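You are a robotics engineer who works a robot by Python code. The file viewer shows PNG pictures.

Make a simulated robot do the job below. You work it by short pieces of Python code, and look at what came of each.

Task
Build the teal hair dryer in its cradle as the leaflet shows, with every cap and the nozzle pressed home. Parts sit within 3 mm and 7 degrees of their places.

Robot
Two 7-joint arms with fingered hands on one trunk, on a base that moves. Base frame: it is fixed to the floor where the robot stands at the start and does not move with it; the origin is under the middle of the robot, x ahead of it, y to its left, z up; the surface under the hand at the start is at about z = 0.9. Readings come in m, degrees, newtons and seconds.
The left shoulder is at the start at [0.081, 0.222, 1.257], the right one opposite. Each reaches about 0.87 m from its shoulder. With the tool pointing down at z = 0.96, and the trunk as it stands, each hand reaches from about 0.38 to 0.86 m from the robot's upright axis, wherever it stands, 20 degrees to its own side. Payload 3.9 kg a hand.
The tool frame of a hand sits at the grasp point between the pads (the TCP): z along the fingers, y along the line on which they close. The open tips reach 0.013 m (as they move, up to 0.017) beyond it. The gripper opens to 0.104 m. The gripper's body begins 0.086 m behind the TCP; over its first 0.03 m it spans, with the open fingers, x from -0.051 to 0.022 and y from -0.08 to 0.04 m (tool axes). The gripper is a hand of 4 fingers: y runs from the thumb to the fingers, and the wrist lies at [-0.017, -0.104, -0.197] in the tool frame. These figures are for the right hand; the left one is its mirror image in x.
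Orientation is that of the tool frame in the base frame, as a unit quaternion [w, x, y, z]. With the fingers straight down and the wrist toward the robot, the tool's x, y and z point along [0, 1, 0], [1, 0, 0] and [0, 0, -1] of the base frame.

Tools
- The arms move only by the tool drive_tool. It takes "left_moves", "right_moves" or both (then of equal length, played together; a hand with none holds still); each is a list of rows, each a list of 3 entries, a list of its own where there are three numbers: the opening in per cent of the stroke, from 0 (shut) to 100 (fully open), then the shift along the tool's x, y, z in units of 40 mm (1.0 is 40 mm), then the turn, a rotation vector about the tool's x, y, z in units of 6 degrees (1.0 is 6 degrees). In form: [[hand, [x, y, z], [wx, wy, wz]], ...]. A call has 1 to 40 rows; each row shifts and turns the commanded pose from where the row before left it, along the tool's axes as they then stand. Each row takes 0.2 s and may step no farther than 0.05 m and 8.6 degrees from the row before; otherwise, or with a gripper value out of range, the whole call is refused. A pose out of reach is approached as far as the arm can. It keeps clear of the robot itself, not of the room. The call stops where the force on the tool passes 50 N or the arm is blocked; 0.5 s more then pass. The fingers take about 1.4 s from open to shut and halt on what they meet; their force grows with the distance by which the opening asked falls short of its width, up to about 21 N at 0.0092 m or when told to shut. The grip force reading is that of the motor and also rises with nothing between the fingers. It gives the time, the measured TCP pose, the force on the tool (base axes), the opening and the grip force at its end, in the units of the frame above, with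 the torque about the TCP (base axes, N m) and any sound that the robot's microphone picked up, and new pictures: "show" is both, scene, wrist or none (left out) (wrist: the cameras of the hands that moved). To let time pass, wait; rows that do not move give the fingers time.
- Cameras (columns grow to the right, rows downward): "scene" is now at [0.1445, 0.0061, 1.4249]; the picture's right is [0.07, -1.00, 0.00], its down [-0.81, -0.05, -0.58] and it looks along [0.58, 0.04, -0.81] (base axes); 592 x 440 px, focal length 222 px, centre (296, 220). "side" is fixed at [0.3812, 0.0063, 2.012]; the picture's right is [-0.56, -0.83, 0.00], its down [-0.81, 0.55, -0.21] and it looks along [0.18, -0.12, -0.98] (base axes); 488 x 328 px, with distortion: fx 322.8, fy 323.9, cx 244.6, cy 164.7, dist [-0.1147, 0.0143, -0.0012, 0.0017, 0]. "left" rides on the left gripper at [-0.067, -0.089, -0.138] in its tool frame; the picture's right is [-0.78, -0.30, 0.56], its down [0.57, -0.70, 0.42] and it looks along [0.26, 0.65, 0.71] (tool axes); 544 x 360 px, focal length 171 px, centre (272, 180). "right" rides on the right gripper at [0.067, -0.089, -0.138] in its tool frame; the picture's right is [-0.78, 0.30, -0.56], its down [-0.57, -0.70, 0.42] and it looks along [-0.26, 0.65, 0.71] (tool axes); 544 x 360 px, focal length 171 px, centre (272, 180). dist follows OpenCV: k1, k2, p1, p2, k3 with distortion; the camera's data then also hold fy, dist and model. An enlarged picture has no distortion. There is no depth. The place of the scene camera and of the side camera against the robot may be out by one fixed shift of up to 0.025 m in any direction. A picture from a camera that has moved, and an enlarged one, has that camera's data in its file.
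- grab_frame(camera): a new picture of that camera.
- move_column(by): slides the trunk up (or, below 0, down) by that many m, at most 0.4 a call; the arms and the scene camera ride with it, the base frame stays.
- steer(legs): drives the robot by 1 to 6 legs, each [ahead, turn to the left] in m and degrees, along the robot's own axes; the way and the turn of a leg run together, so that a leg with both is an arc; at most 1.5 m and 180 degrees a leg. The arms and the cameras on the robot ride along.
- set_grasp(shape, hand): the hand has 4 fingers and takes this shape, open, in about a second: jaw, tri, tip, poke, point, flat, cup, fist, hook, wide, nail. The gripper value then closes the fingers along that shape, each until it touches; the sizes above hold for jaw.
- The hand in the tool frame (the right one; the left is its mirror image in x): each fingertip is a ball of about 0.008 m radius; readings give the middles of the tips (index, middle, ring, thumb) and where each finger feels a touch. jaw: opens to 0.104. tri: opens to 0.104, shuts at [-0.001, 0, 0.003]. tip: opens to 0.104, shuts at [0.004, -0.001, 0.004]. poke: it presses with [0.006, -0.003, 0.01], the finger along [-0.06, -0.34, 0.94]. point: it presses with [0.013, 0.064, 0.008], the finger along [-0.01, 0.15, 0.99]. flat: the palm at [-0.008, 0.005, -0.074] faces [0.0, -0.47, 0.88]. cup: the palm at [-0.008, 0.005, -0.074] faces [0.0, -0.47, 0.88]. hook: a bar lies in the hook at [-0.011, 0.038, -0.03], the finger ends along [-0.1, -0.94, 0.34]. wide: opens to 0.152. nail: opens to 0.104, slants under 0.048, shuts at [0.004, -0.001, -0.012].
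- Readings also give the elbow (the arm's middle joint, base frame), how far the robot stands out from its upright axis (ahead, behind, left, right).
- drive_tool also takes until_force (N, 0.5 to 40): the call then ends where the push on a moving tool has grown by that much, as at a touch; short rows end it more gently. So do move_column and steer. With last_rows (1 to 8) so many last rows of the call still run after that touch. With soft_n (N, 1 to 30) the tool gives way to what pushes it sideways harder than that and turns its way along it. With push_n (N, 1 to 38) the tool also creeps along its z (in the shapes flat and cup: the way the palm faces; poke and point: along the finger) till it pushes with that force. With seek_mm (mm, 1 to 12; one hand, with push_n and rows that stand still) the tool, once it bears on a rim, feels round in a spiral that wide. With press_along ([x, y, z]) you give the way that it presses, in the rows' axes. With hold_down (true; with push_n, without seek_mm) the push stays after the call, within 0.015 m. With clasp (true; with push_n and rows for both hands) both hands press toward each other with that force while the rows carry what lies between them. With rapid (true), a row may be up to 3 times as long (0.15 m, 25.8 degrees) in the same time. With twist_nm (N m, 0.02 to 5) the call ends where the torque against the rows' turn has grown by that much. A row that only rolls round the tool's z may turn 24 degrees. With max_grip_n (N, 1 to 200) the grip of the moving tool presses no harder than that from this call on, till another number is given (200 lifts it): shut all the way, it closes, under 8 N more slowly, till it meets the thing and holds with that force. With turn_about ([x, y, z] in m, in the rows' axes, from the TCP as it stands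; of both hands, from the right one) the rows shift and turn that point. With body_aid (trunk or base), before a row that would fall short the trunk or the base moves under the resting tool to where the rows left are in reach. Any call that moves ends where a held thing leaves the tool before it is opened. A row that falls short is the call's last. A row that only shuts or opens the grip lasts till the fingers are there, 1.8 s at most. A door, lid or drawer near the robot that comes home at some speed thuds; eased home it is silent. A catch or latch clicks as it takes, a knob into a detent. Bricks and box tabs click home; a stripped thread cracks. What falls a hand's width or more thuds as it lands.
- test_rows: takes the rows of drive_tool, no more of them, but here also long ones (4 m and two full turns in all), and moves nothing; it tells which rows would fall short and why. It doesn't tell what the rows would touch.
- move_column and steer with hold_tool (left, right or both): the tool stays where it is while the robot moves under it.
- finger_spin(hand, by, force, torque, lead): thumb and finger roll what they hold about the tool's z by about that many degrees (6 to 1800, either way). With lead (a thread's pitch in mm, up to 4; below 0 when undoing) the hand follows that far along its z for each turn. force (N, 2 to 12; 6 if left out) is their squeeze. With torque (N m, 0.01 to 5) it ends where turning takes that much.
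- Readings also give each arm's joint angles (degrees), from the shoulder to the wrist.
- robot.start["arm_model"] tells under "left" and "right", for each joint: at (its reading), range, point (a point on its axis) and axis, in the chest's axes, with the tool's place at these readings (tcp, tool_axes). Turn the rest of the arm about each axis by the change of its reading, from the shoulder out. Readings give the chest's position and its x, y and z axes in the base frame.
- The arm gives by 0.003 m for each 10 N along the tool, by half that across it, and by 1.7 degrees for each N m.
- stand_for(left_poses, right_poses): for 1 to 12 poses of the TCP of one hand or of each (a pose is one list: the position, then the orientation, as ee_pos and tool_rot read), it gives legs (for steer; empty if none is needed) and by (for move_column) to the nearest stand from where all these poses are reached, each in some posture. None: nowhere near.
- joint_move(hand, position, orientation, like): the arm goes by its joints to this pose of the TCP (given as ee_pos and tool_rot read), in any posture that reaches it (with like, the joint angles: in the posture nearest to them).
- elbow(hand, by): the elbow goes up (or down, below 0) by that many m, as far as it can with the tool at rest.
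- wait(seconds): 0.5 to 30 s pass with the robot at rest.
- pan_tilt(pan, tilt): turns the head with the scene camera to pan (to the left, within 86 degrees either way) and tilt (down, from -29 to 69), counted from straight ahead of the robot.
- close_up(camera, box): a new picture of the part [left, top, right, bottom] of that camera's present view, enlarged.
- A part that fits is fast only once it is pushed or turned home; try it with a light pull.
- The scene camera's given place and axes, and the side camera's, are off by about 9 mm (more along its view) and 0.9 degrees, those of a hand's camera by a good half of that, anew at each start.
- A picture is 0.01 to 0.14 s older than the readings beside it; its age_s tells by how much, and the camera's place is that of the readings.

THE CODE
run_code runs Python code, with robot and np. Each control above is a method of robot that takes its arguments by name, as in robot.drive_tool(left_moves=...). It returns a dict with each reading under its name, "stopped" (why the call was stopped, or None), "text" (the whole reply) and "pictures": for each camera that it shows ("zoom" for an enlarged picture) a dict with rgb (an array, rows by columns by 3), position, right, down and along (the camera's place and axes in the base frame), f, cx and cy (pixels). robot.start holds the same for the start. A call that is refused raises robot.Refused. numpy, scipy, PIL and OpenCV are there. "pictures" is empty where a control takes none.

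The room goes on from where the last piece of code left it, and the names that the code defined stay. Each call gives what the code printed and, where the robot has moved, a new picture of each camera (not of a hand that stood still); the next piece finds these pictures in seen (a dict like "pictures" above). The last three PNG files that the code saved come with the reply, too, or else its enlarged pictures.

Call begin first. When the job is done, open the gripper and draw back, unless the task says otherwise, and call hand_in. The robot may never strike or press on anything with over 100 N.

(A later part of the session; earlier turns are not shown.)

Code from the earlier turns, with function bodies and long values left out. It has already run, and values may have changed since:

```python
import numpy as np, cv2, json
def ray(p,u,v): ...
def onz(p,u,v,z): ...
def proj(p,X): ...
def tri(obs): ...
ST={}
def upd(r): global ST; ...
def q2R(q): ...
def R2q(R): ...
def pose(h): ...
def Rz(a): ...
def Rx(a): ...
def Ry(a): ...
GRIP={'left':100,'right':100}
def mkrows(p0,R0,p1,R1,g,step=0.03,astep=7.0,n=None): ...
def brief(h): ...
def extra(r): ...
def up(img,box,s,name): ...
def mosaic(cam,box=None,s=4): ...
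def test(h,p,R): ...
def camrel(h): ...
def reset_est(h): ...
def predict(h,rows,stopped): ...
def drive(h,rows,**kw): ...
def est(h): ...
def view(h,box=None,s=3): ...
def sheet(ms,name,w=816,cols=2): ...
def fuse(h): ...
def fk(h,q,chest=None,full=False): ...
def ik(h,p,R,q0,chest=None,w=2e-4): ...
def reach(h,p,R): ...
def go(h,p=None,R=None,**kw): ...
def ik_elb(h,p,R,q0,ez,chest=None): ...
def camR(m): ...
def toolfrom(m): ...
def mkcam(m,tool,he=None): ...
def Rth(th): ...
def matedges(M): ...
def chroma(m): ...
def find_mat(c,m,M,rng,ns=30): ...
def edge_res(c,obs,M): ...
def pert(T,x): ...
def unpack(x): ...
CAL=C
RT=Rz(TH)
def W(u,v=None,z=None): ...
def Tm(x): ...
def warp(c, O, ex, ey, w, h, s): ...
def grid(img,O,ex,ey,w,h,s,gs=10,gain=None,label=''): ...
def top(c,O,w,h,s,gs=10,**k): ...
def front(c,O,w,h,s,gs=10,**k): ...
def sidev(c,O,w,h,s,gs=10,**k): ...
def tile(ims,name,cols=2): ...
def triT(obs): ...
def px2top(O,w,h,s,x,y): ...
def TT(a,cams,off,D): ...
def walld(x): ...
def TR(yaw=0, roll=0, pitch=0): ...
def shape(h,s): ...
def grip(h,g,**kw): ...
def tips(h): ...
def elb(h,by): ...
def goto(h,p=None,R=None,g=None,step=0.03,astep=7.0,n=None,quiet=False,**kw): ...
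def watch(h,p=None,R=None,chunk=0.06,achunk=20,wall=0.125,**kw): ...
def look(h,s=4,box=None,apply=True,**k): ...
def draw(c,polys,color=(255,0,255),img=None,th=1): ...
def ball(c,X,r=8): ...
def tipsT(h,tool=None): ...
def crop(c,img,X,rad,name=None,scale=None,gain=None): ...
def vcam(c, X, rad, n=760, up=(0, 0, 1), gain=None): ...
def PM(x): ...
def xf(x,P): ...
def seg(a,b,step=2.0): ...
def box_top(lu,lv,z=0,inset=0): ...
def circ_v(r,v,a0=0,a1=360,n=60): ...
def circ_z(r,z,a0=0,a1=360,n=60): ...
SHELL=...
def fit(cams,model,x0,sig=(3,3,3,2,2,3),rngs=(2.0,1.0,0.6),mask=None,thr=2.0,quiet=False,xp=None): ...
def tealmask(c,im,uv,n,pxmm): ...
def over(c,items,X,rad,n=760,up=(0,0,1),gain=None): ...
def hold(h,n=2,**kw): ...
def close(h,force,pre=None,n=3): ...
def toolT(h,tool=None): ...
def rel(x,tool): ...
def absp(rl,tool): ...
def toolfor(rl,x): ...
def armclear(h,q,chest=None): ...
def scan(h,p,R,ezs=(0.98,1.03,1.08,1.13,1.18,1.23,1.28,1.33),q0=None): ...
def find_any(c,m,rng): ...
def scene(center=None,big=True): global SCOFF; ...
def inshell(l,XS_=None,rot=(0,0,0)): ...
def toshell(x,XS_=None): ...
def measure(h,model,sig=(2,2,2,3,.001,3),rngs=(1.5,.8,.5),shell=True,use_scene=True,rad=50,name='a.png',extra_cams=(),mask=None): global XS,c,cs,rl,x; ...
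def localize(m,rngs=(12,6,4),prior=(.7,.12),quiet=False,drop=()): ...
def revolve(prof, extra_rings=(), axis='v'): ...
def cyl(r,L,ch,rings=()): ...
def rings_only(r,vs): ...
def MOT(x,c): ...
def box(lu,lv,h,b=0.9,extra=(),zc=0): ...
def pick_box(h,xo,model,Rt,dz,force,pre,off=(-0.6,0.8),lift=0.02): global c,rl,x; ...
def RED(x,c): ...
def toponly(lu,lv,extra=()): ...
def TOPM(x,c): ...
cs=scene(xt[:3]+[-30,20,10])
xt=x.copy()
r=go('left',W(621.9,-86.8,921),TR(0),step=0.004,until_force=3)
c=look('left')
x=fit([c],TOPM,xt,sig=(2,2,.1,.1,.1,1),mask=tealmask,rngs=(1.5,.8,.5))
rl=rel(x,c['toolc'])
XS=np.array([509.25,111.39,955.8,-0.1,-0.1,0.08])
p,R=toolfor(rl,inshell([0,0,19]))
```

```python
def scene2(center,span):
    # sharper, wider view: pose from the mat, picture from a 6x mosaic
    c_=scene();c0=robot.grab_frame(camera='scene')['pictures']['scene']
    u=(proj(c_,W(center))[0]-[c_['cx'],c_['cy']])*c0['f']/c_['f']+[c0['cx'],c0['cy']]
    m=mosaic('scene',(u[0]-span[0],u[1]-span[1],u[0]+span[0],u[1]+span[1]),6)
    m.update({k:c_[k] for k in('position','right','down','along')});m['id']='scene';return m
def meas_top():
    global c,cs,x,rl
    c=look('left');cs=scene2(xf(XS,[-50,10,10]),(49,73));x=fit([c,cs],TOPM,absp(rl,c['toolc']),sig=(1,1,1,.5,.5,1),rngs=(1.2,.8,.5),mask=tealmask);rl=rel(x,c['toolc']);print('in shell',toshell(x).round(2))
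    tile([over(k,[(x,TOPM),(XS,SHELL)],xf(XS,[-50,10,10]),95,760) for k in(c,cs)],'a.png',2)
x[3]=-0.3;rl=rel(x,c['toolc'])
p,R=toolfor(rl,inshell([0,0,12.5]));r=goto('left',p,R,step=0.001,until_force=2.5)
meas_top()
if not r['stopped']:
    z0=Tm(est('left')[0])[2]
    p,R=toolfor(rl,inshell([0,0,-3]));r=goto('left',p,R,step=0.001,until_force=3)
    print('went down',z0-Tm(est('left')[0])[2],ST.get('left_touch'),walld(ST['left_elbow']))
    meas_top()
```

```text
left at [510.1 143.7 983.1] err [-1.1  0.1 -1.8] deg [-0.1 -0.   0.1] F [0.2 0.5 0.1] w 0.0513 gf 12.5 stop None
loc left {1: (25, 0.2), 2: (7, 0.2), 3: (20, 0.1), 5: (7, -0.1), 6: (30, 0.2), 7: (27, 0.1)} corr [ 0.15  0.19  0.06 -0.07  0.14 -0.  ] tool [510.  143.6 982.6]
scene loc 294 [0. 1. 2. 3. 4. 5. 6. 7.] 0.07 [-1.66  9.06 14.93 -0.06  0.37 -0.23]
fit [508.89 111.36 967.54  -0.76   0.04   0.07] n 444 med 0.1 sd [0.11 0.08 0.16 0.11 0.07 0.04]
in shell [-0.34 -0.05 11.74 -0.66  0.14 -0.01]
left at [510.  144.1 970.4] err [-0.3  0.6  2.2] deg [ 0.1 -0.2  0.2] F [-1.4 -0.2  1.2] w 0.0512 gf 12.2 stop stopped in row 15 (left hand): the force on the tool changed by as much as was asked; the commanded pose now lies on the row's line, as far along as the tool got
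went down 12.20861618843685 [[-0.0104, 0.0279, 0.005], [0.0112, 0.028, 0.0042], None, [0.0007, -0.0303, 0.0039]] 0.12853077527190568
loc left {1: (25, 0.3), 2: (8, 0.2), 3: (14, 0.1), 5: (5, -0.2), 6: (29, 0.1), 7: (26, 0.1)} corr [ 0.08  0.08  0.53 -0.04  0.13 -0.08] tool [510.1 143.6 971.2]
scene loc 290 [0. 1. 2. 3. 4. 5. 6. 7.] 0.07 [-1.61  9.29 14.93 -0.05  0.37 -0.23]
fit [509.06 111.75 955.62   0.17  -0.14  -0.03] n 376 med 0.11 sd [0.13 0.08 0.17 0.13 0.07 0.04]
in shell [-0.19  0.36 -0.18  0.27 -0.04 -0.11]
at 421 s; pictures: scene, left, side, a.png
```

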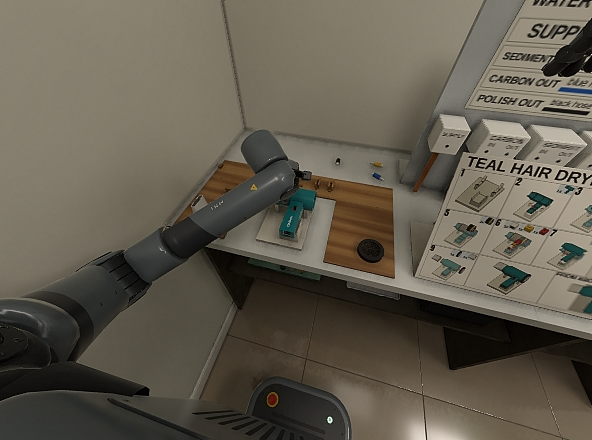

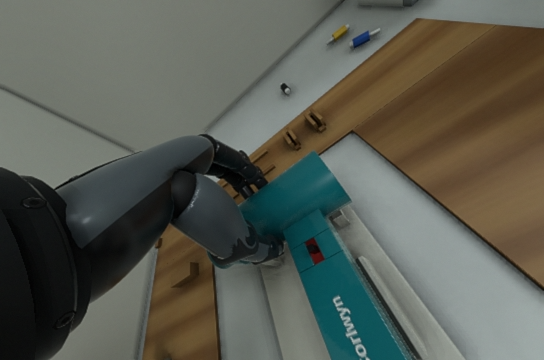

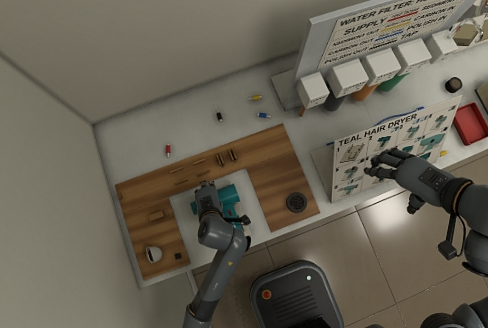

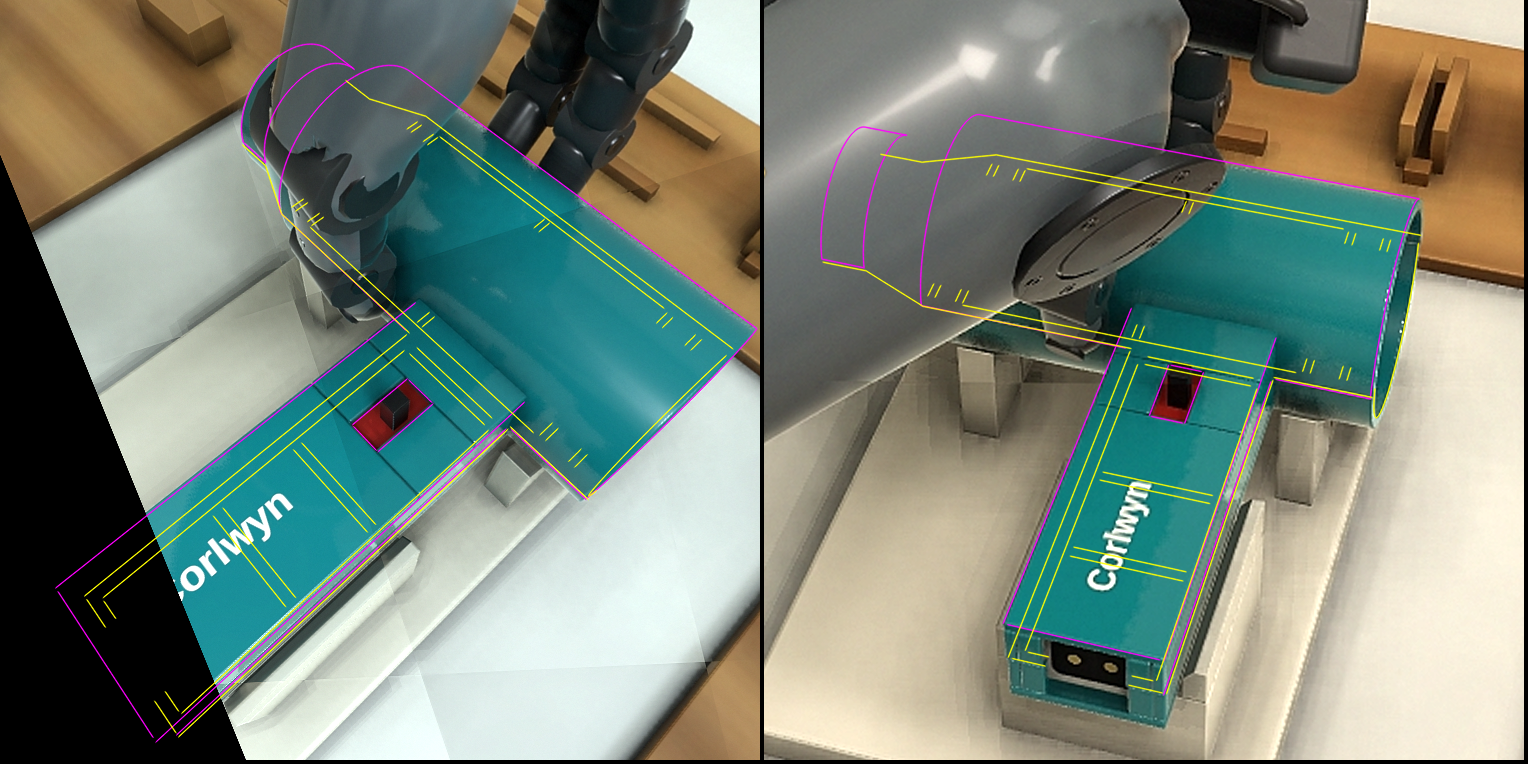

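```python
grip('left',60);r=grip('left',72);hold('left',1)
p,R=est('left');watch('left',p+[0,0,0.045],R,step=0.008,chunk=0.025,until_force=3)
grip('left',3)
print(tips('left'))
def press(h,F,n=8,**kw):
    z0=Tm(pose(h)[0]);r=drive(h,[[float(GRIP[h]),[0,0,0],[0,0,0]]]*n,push_n=F,**kw)
    print('press',F,'moved',(Tm(pose(h)[0])-z0).round(1),'at',Tm(pose(h)[0]).round(1),'F',(RT.T@r.get(h+'_mean force',r[h+'_contact_force'])).round(1),'now',(RT.T@r[h+'_contact_force']).round(1),r['stopped']);extra(r)
    for k in r:
        if 'sound' in k or 'heard' in k: print(k,r[k])
    return r
watch('left',W(509.3,128,1004),TR(0),chunk=0.03,step=0.006)
r=goto('left',W(509.3,128,993),TR(0),step=0.001,until_force=2)
r=press('left',15,n=10)
print(r['text'][:1500])
```

```text
left at [ 510.3  143.7 1015.6] err [ 1.1 -0.9 -1. ] deg [-0.1 -0.1 -0.2] F [ 0.1 -0.6  0.4] w 0.0744 gf 0.2 stop None
   q [29.8, 37.1, -28.6, 112.9, 24.2, -87.3, 44.7] elbow [ 145.  345. 1065.] wall 0.13 chest z 1.2536 out [0.679, 0.241, 0.448, 0.556]
[[ -8.2   8.    3.8]
 [ 11.1  10.    3.9]
 [ 29.7  -7.3 -53.6]
 [ -0.8 -11.1   2. ]]
left at [ 509.3  128.  1003.9] err [ 0.1  0.1 -0.6] deg [-0.1 -0.1 -0.1] F [-0.3 -0.5 -0.9] w 0.0035 gf 0.1 stop None
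   q [30.4, 35.4, -31.0, 111.9, 22.4, -87.5, 46.0] elbow [ 149.  339. 1061.] wall 0.136 chest z 1.2537 out [0.656, 0.241, 0.439, 0.556]
left at [509.3 128.1 998.1] err [0.  0.1 5.1] deg [ 0.   0.  -0.1] F [ 0.2 -0.3  1.1] w 0.0035 gf 0.1 stop stopped in row 9 (left hand): the force on the tool changed by as much as was asked; the commanded pose now lies on the row's line, as far along as the tool got
press 15 moved [ 0.6 -0.3 -0.3] at [509.9 127.8 997.8] F [ 2.9  0.8 13. ] now [ 2.6  1.2 13.1] None
heard snap
clock: 434.4
left_ee_pos: [0.5255, 0.0127, 0.9978]
left_tool_rot: [0.005, 0.782, 0.623, 0.006]
left_contact_force: [2.8, 0.6, 13.1]
left_mean force: [2.99, 0.15, 13.05]
left_moment: [0.07, -0.14, 0.01]
left_width: 0.0038
left_finger_force: 0.1
left_shape: tri
left_fingertips: [[-0.0078, 0.01, 0.0037], [0.0111, 0.0093, 0.0033], [0.0297, -0.0073, -0.0536], [0.0014, -0.0097, 0.0021]]
left_touch: [-, [0.0109, 0.0062, 0.0124], -, [-0.0026, -0.0136, 0.0128]]
left_joint angles: [29.7, 35.3, -31.6, 111.3, 21.0, -85.8, 46.1]
left_elbow: [0.2178, 0.3018, 1.0564]
right_ee_pos: [0.2902, -0.301, 1.341]
right_tool_rot: [0.001, 0.662, 0.75, 0.001]
right_contact_force: [-0.6, -0.3, -1.5]
right_mean force: [-0.04, -0.08, 0.02]
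right_moment: [-0.01, -0.01, -0.01]
right_width: 0.1038
right_finger_force: 0.1
right_shape: jaw
right_fingertips: [[0.0122, 0.0588, 0.0032], [-0.0114, 0.0601, 0.0051], [-0.0353, 0.0593, 0.0], [0.0002, -0.0597, 0.001]]
right_joint angles: [88.1, 101.6, -40.7, 129.3, 111.2, -81.2, 38.1]
right_elbow: [-0.0743, -0.5013, 1.3778]
left joints allow a turn about the tool's z of: [220.0, -50.0]
trunk travel left (down, up): [-0.706, 0.234]
robot x, y, heading: [-0.096, -0.0008, -13.3]
stands out: [0.656, 0.241, 0.438, 0.556]
chest position: [-0.1016, -0.0012, 1.2532]
chest axes: [[0.9745, -0.2245, 0.001], [0.2245, 0.9745, 0.0004], [-0.0011, -0.0002, 1.0]]
head pan, tilt: [15.1, 50.0]
heard: snap
at 434 s; pictures: scene, left, side
```

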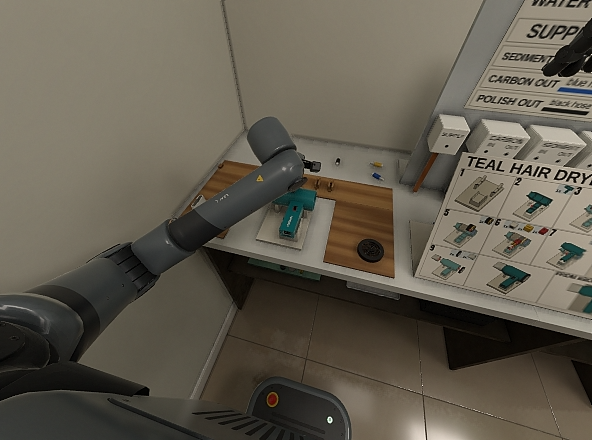

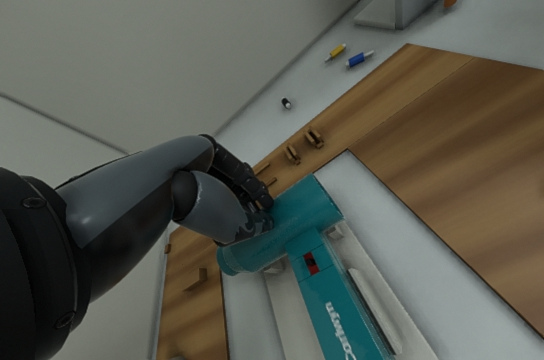

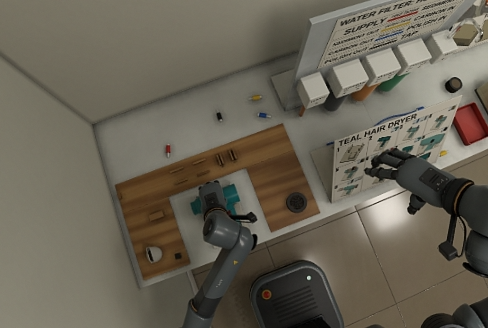

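```python
HEARD=[]
def upd(r):
    for k,v in r.items():
        if k!='pictures': ST[k]=v
    for h in('left','right'):
        if h+'_touch' not in r and h+'_ee_pos' in r: ST.pop(h+'_touch',None)
    if r.get('heard'): print('  ** HEARD',r['heard'],'at',r.get('clock'));HEARD.append((r.get('clock'),r['heard']))
    return r
p,R=est('left');goto('left',p+[0,0,0.025],step=0.005)
watch('left',W(415,111,1010),TR(0),chunk=0.03,step=0.015)
watch('left',W(412,111,987),TR(0),chunk=0.03,step=0.006)
r=goto('left',W(412,111,975),TR(0),step=0.001,until_force=2)
r=press('left',15,n=10)
p,R=est('left');goto('left',p+[0,0,0.04],step=0.005)
watch('left',W(440,250,1010),TR(0),chunk=0.03)
c=look('left',s=6,box=(272,120,544,360));cs=scene2(xf(XS,[-50,20,10]),(49,73))
XS=fit([c,cs],TOPM,XS,sig=(1,1,1,.5,.5,1),rngs=(1.2,.8,.5),mask=tealmask)
tile([over(k,[],xf(XS,[-50,20,10]),110,760) for k in(c,cs)],'a.png',2)
tile([over(k,[],(387.5,319,914),22,600,gain=g_) for k,g_ in((c,3.5),(CAL[9],3.5))],'b.png',2)
```

```text
left at [ 510.1  128.6 1012.6] err [  0.2   0.8 -10.3] deg [-0.2  0.7  0.2] F [-1.2  1.1  1. ] w 0.0036 gf 0.0 stop None
left at [ 415.1  111.1 1010. ] err [0.4 0.4 0.2] deg [-0.1  0.2 -0.1] F [-0.1  0.2  0.5] w 0.0036 gf 0.2 stop None
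   q [20.3, 36.7, -32.4, 130.8, 16.9, -96.5, 51.2] elbow [  99.  351. 1037.] wall 0.124 chest z 1.2533 out [0.562, 0.241, 0.452, 0.556]
elbow [  90.  315. 1012.] wall 0.16 [17.2, 27.7, -28.8, 129.4, 10.7, -99.1, 43.5] None
left at [411.7 111.1 986.9] err [-0.8  0.4 -0.2] deg [ 0.  -0.2 -0.1] F [ 0.   0.7 -0.4] w 0.0036 gf 0.1 stop None
   q [14.3, 28.4, -30.7, 128.7, 8.2, -95.1, 44.1] elbow [  78.  318. 1009.] wall 0.157 chest z 1.2523 out [0.558, 0.241, 0.418, 0.556]
left at [411.4 111.  983.7] err [-0.6 -0.   8.7] deg [-0.1 -0.3 -0.1] F [0.2 0.1 1.3] w 0.0018 gf 0.0 stop stopped in row 7 (left hand): the force on the tool changed by as much as was asked; the commanded pose now lies on the row's line, as far along as the tool got
press 15 moved [-0.1  0.1 -0.7] at [411.3 111.  983. ] F [-0.5  0.3 13.5] now [-0.3  0.9 16.4] None
left at [ 411.5  110.8 1013.5] err [ 0.3 -0.2 -9.6] deg [-0.   0.2 -0. ] F [-0.5 -0.4 -0.1] w 0.0035 gf 0.1 stop None
elbow [  63.  312. 1000.] wall 0.163 [10.6, 24.5, -8.6, 126.9, 15.5, -95.6, 23.8] None
left at [ 440.   249.8 1010.3] err [-0.  -0.7  0.8] deg [-0.   0.3  0.1] F [-0.2  0.2 -0.5] w 0.0035 gf 0.0 stop None
   q [10.4, 25.8, -4.6, 125.2, 19.0, -94.7, 20.8] elbow [  59.  324. 1004.] wall 0.151 chest z 1.2523 out [0.586, 0.241, 0.413, 0.556]
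loc left {0: (1, -0.4), 1: (27, -0.1), 2: (1, 0.3)} corr [-1.33 -0.45  0.36 -0.04  0.03  0.03] tool [ 438.7  248.9 1011. ]
scene loc 325 [0. 1. 2. 3. 4. 5. 6.] 0.06 [-1.52  9.13 14.86 -0.06  0.35 -0.23]
fit [508.26 111.19 956.37   0.14   0.    -0.29] n 655 med 0.11 sd [0.07 0.04 0.11 0.08 0.08 0.03]
at 453 s; pictures: scene, left, side, a.png, b.png
```

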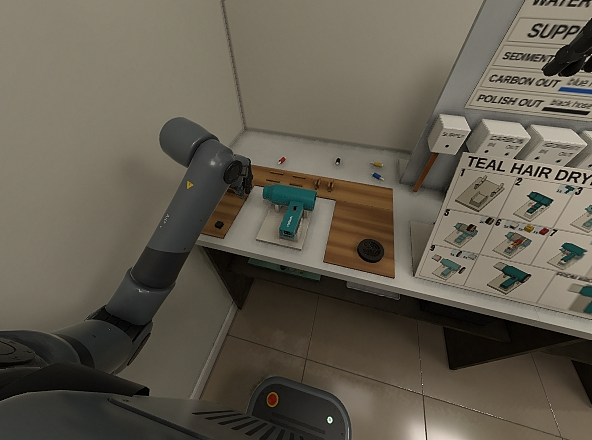

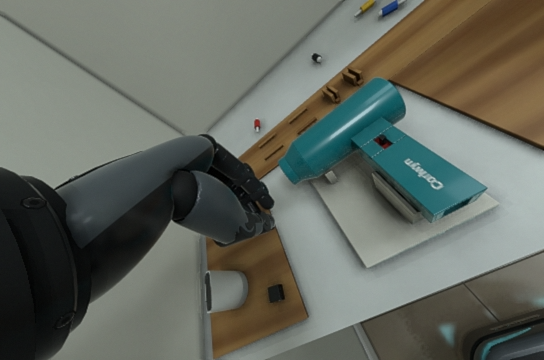

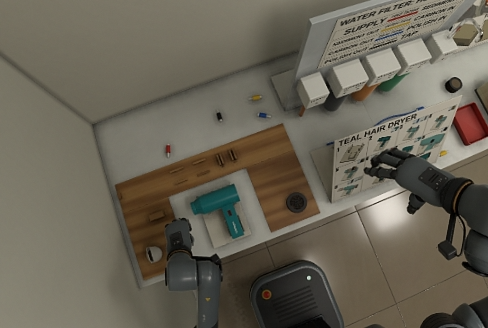

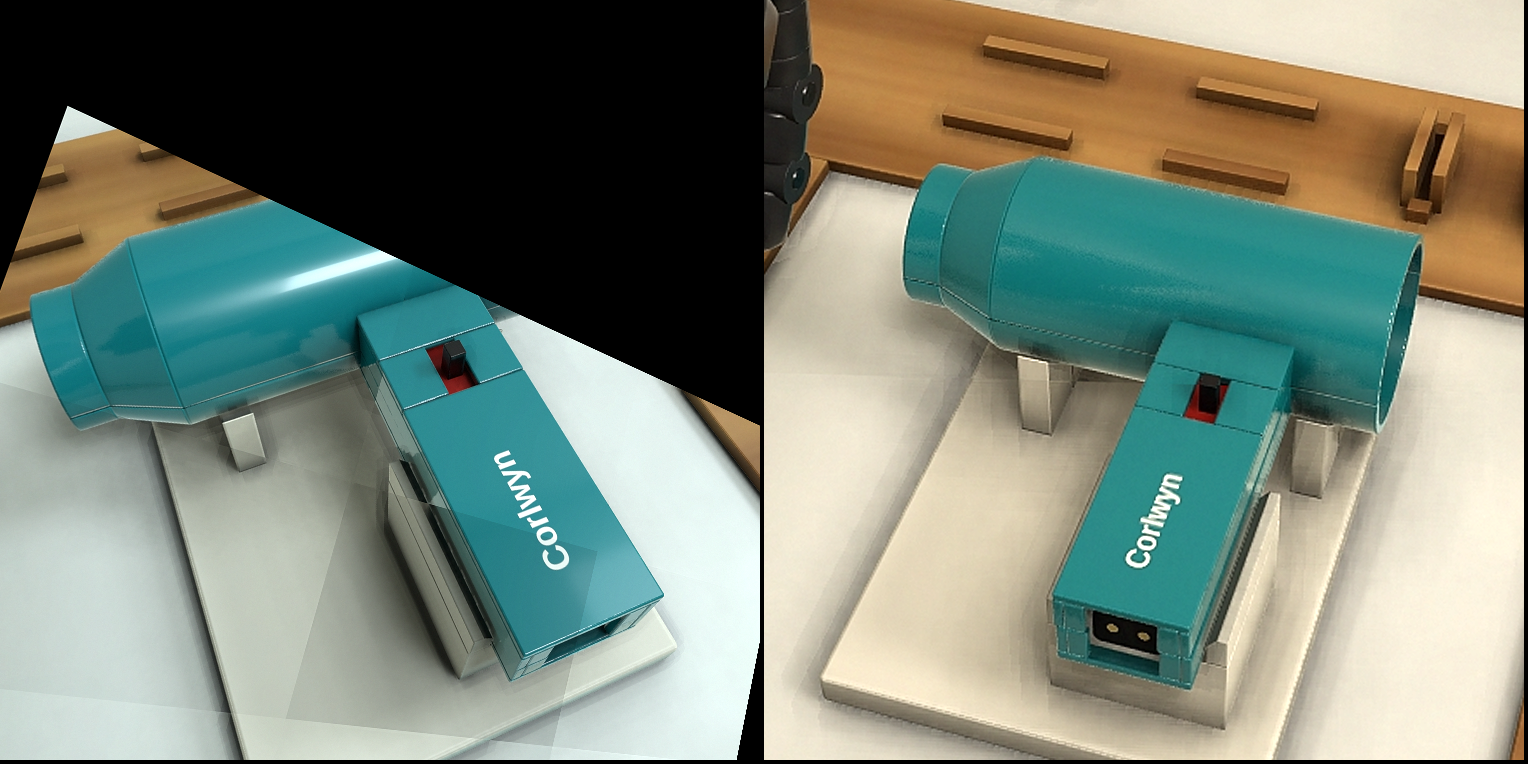

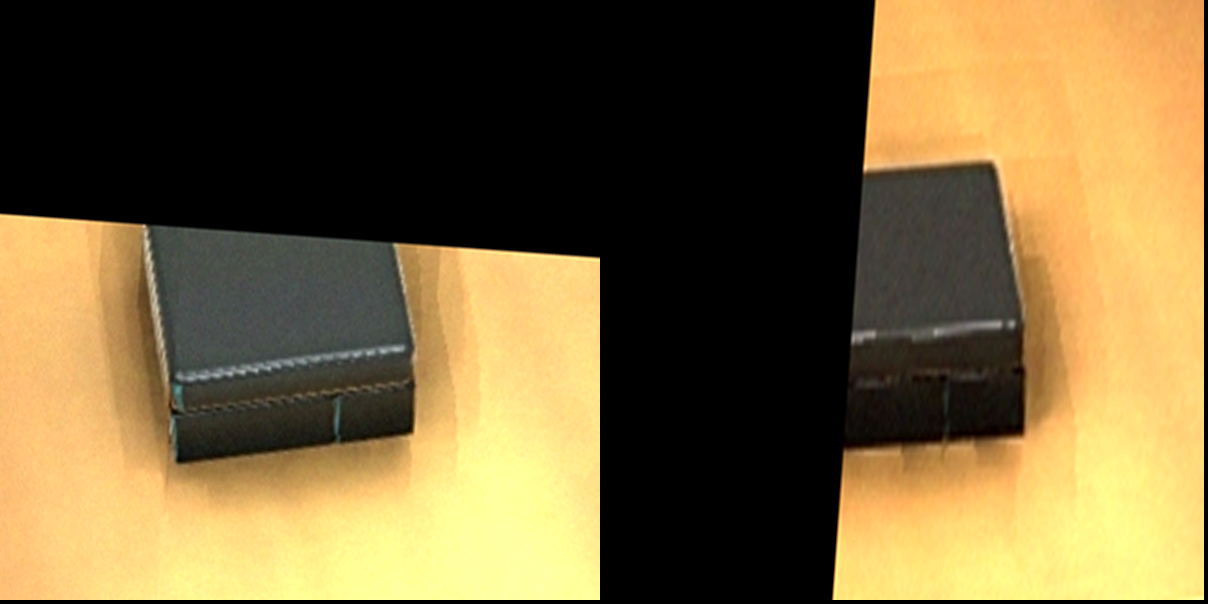

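```python
XS=np.array([509.1,111.3,955.9,0,0,-0.1])
grip('left',28)
watch('left',W(400,319,975),TR(-7),chunk=0.03)
c=look('left');cs=scene(np.array([387.5,319,914]))
def btnmask(c,im,uv,n,pxmm): return np.ones(len(uv),bool)
cams=[c,cs,CAL[11],CAL[12],CAL[4],CAL[2],CAL[10]]
def boxsil(lu,lv,h,b=0.5):
    H=np.array([lu,lv,h])/2
    def mod(x,c):
        t,R=PM(x);o=R.T@(Tm(c['position'])-t);out=[]
        for k in range(3):
            i,j=[a for a in range(3) if a!=k]
            for si in(1,-1):
                for sj in(1,-1):
                    if (si*o[i]>H[i])!=(sj*o[j]>H[j]):
                        a=np.zeros(3);a[i]=si*(H[i]-b*0.3);a[j]=sj*(H[j]-b*0.3);a[k]=-H[k]+1.;e=a.copy();e[k]*=-1;out.append(seg(a,e,0.7))
        return out
    return mod
for dims in[(16.5,16.5,13),(16.5,16.5,12),(17,17,12),(16,16,12),(17,16,12),(16,17,12),(17,17,11)]:
    print(dims,end=' ');xn=fit(cams,boxsil(*dims),[387.5,319.5,906.6+dims[2]/2,0,0,-7],sig=(2,2,1,.001,.001,3),rngs=(1.5,.8,.5))
tile([top(k,(387.5,319.5,918.5),36,36,20,gs=5,gain=3) for k in(c,cs)]+[over(k,[(xn,boxsil(*dims))],xn[:3],18,720,gain=3) for k in(c,cs)],'b.png',2)
```

```text
left at [400.1 319.2 975.1] err [0.6 1.3 0.5] deg [-0.1 -0.1  0.1] F [-0.3  0.1 -0.4] w 0.029 gf 0.0 stop None
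   q [-2.3, 28.3, 7.4, 127.5, 30.9, -86.7, 5.5] elbow [ -10.  341. 1000.] wall 0.134 chest z 1.2525 out [0.558, 0.241, 0.433, 0.556]
loc left {0: (49, -0.2), 1: (50, 0.0), 2: (13, 0.7), 3: (2, 0.4), 6: (37, 0.2), 7: (19, 0.2)} corr [-0.23 -1.12  1.35 -0.05  0.02  0.07] tool [399.9 317.9 976.3]
scene loc 403 [0. 1. 2. 3. 4. 5. 6. 7.] 0.06 [-1.74  9.22 14.88 -0.05  0.37 -0.23]
(16.5, 16.5, 13) fit [387.05 319.19 913.22  -0.     0.    -8.09] n 536 med 0.16 sd [0.03 0.06 0.1  0.   0.   0.31]
(16.5, 16.5, 12) fit [387.14 320.23 912.29   0.     0.    -7.68] n 464 med 0.17 sd [0.03 0.06 0.1  0.   0.   0.33]
(17, 17, 12) fit [386.87 319.51 912.85  -0.     0.    -8.11] n 540 med 0.2 sd [0.04 0.07 0.11 0.   0.   0.32]
(16, 16, 12) fit [387.26 318.86 912.48  -0.     0.    -8.32] n 410 med 0.15 sd [0.04 0.06 0.12 0.   0.   0.35]
(17, 16, 12) fit [386.77 318.91 912.57  -0.     0.    -8.3 ] n 380 med 0.12 sd [0.04 0.06 0.12 0.   0.   0.36]
(16, 17, 12) fit [387.37 319.64 912.58  -0.     0.    -7.92] n 568 med 0.2 sd [0.03 0.07 0.11 0.   0.   0.32]
(17, 17, 11) fit [386.89 319.32 912.31  -0.     0.    -8.18] n 401 med 0.1 sd [0.04 0.05 0.1  0.   0.   0.3 ]
at 456 s; pictures: scene, left, side, b.png
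```

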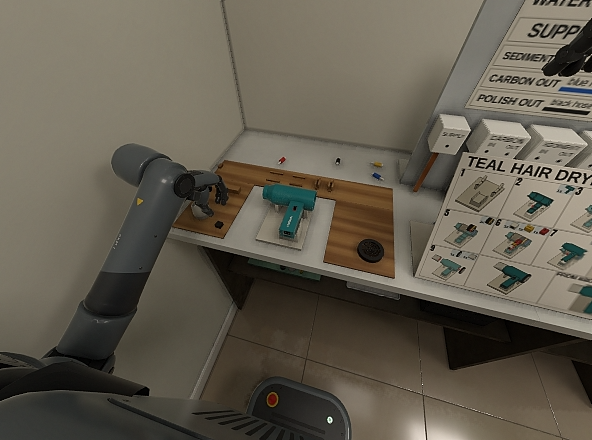

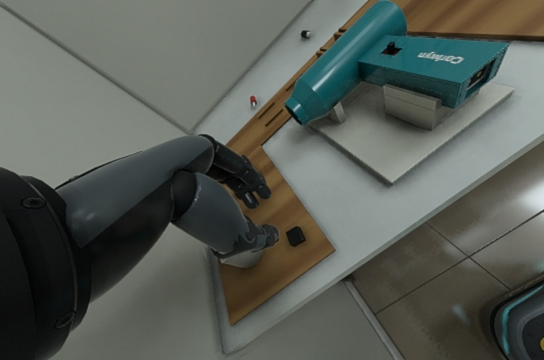

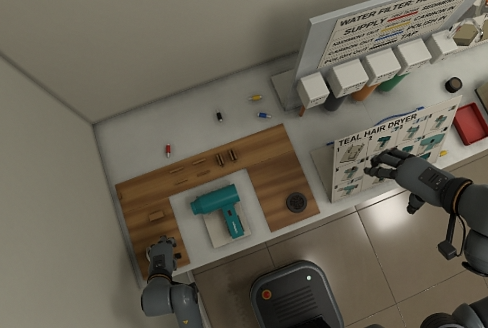

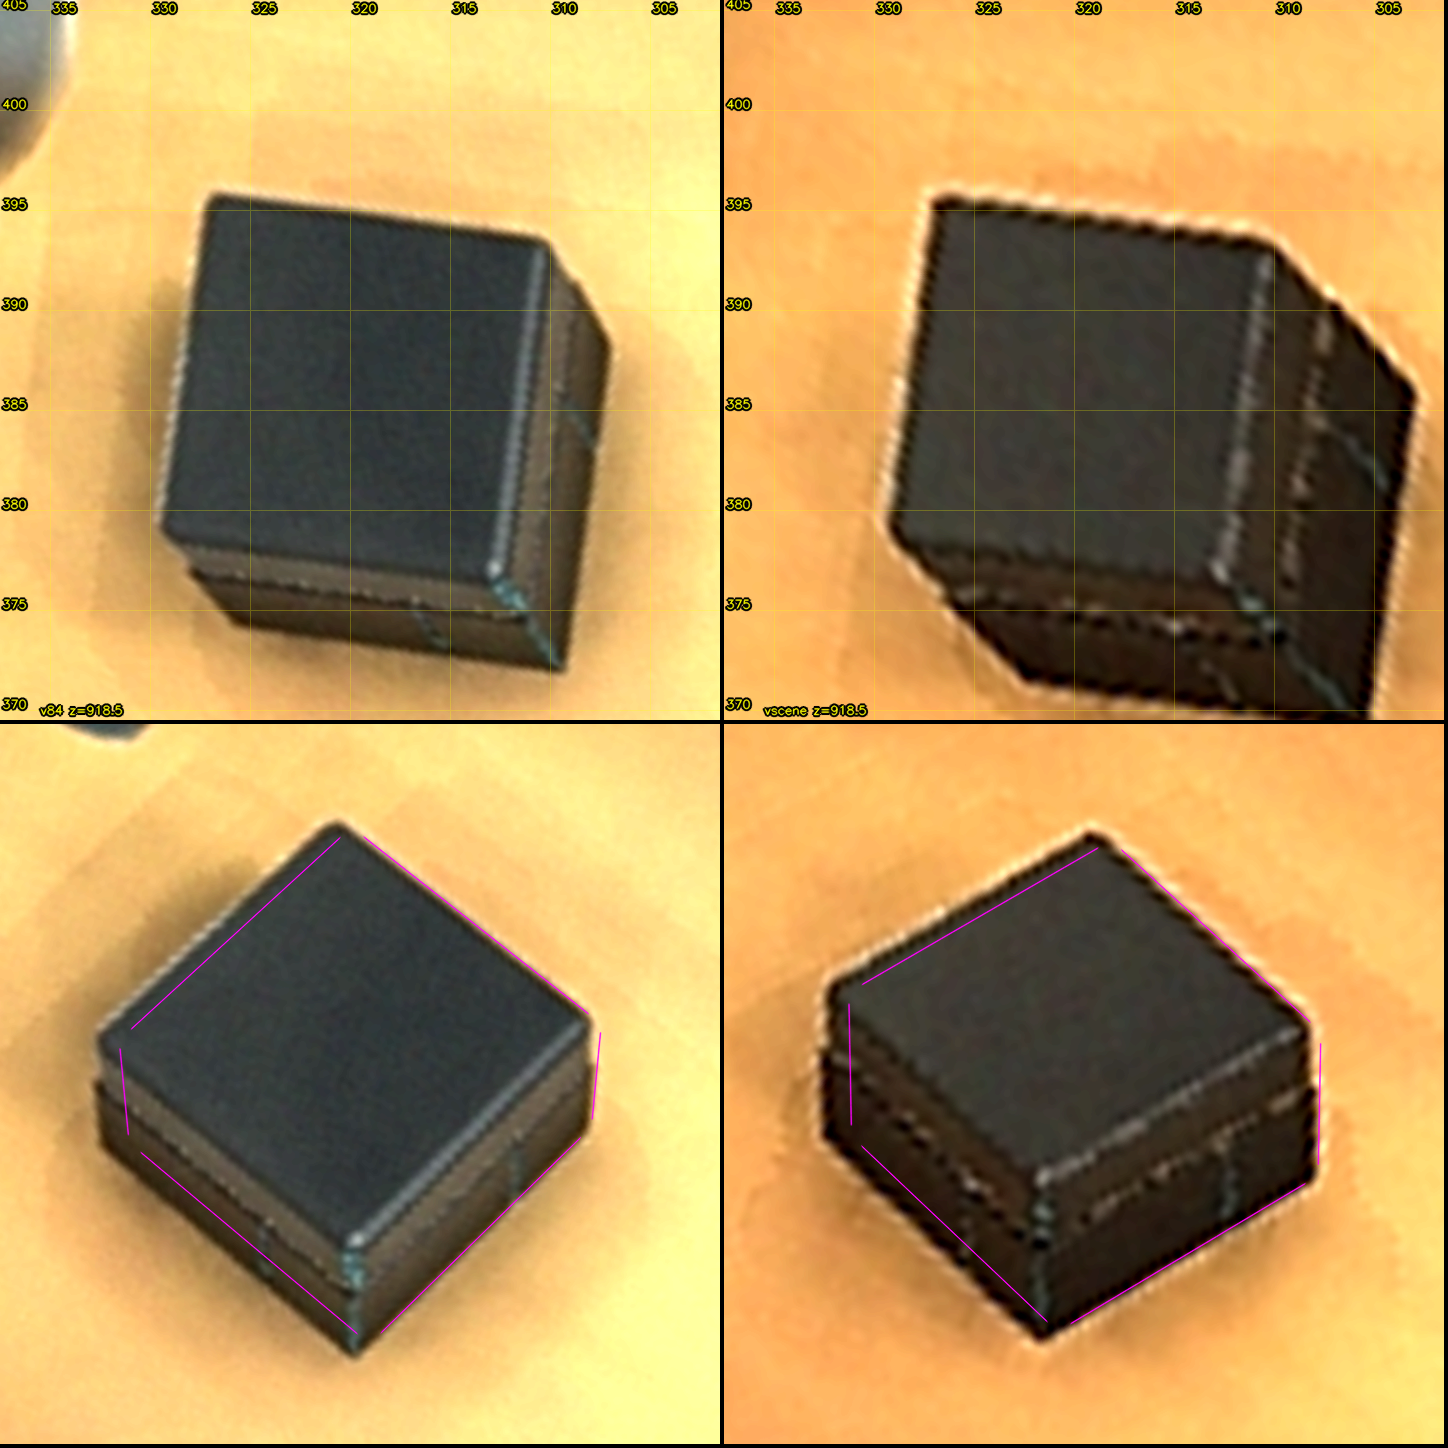

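```python
BTN=boxsil(17.4,17.4,12.3)
xn=fit(cams,BTN,[386.6,319.8,912.8,0,0,-8],sig=(2,2,1,.001,.001,3),rngs=(1.2,.8,.5))
Rn=TR(xn[5]);P=W(xn[0],xn[1],0)+Rn@np.array([-1.2,0.8,0])*1e-3
grip('left',26)
watch('left',P+[0,0,0.935],Rn,step=0.006,chunk=0.02)
c=look('left');x=fit([c],BTN,xn,sig=(1.5,1.5,.1,.001,.001,1),rngs=(1.2,.8,.5))
if np.abs(x-xn)[:2].max()<1:
    P=P+W(*(x-xn)[:2],0)
    goto('left',P+[0,0,0.924],Rn,step=0.003,until_force=2)
    r=goto('left',P+[0,0,0.915],Rn,step=0.0007,until_force=2.5)
    c=look('left');cs=scene(xn[:3]);x=fit([c,cs],BTN,xn,sig=(1.5,1.5,.1,.001,.001,1),rngs=(1.2,.8,.5))
print(tipsT('left')-x[:3],ST.get('left_touch'),walld(ST['left_elbow']))
tile([over(k,[(x,BTN)],x[:3],35,760) for k in(c,cs)],'a.png',2)
```

```text
fit [386.37 319.78 912.4   -0.     0.    -8.17] n 787 med 0.12 sd [0.02 0.04 0.07 0.   0.   0.23]
left at [387.1 318.6 934.7] err [ 0.4  0.6 -2.3] deg [-0.2 -0.  -0.1] F [-0.2 -0.1 -0.2] w 0.0275 gf 0.1 stop None
   q [-7.8, 26.5, 5.9, 126.4, 29.7, -80.2, 2.1] elbow [-37. 334. 993.] wall 0.141 chest z 1.2536 out [0.544, 0.241, 0.423, 0.555]
loc left {0: (22, -0.3), 1: (50, -0.1), 2: (13, 0.8), 6: (16, 0.2), 7: (18, 0.1)} corr [-0.09 -1.45  0.41 -0.13  0.05 -0.04] tool [386.9 317.4 934.8]
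fit [386.3  319.74 912.41  -0.     0.    -8.13] n 92 med 0.04 sd [0.11 0.08 0.1  0.   0.   0.61]
left at [386.9 318.6 923.8] err [-0.4  0.9 -1.2] deg [ 0.3 -0.1 -0.1] F [0.3 0.5 0.1] w 0.0275 gf 0.1 stop None
left at [388.1 319.  919.1] err [1.2 0.6 4.1] deg [ 0.3 -0.1 -0.1] F [0.1 1.3 0.7] w 0.0275 gf 0.0 stop stopped in row 9 (left hand): the force on the tool changed by as much as was asked; the commanded pose now lies on the row's line, as far along as the tool got
loc left {0: (24, -0.3), 1: (50, -0.1), 2: (14, 0.9), 6: (15, 0.5), 7: (18, -0.0)} corr [-0.5  -0.21  1.45 -0.02  0.11 -0.01] tool [387.2 318.6 920.4]
scene loc 375 [0. 1. 2. 3. 4. 5. 6. 7.] 0.07 [-1.45  9.08 14.86 -0.06  0.36 -0.22]
fit [386.33 319.72 912.41  -0.     0.    -8.33] n 214 med 0.08 sd [0.09 0.07 0.1  0.   0.   0.49]
[[ 20.7014 -13.2493   3.9633]
 [ 22.6137   6.7863   3.6646]
 [ -2.0786  29.0946  61.7796]
 [-20.5775   1.6557   6.1411]] [[-0.0132, 0.0224, 0.0133], None, None, None] 0.14384342435234362
at 464 s; pictures: scene, left, side, a.png
```

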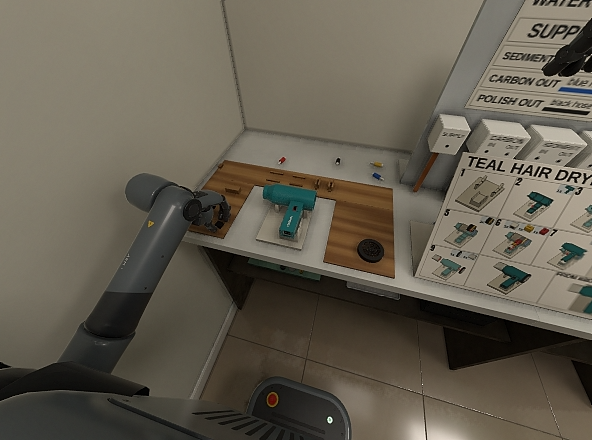

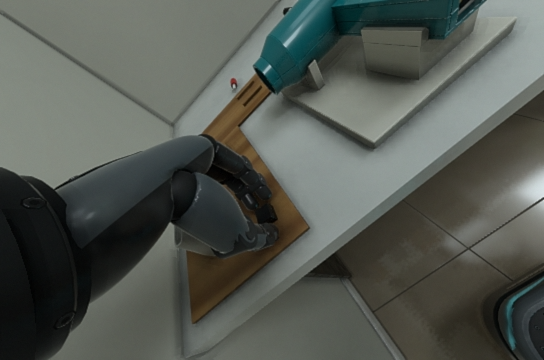

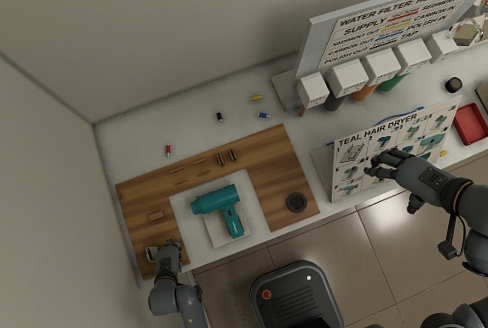

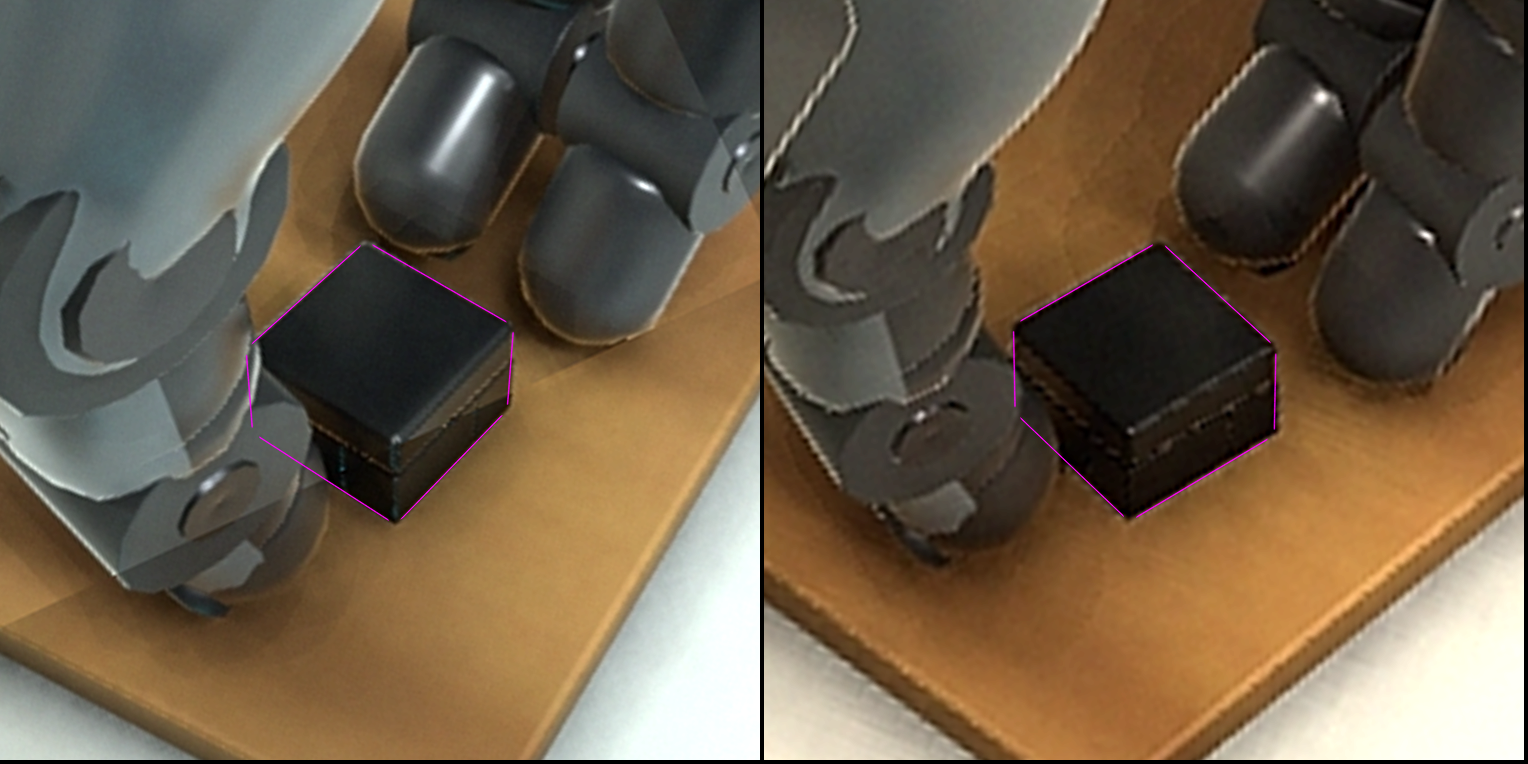

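```python
rl=rel(x,c['toolc'])
close('left',5,pre=21,n=5)
p,R=est('left');goto('left',p+[0,0,0.012],step=0.002)
measure('left',BTN,sig=(1.5,1.5,1,5,5,5),rngs=(2,1.2,.8,.5),shell=False,rad=30);print((tipsT('left')[[0,1,3]]-x[:3]).round(1),ST.get('left_touch'))
```

```text
closed w 0.0165 gf 5.4 F [-1.1 -0.1  1.6] tips [[-8.7, 14.7, 3.9], [11.7, 15.3, 4.4], [29.0, -5.6, -63.4], [-0.4, -16.3, 1.7]] None
left_touch [[-0.0084, 0.0092, 0.0043], [0.0094, 0.0086, 0.0034], None, [0.0, -0.0102, 0.0023]]
left at [387.5 319.  931.9] err [ 0.1  1.7 -1. ] deg [ 0.  -0.1  0. ] F [0.9 0.2 0.3] w 0.0164 gf 4.9 stop None
loc left {0: (27, -0.3), 1: (50, -0.0), 2: (13, 0.7), 6: (16, 0.3), 7: (18, 0.1)} corr [-0.16 -0.35  0.18 -0.01  0.15  0.01] tool [387.2 318.9 932.1]
scene loc 374 [0. 1. 2. 3. 4. 5. 6. 7.] 0.07 [-1.44  9.14 14.81 -0.06  0.35 -0.22]
fit [387.31 319.38 923.86  -1.56   1.16  -7.02] n 189 med 0.09 sd [0.26 0.19 0.35 1.41 1.49 0.96]
[[ 13.2 -11.2   4.3]
 [ 16.8   8.9   3.8]
 [-15.7   2.    6.1]] [[-0.008, 0.0092, 0.0038], [0.0085, 0.0086, 0.0042], None, [0.0001, -0.0095, 0.0031]]
at 468 s; pictures: scene, left, side, a.png
```

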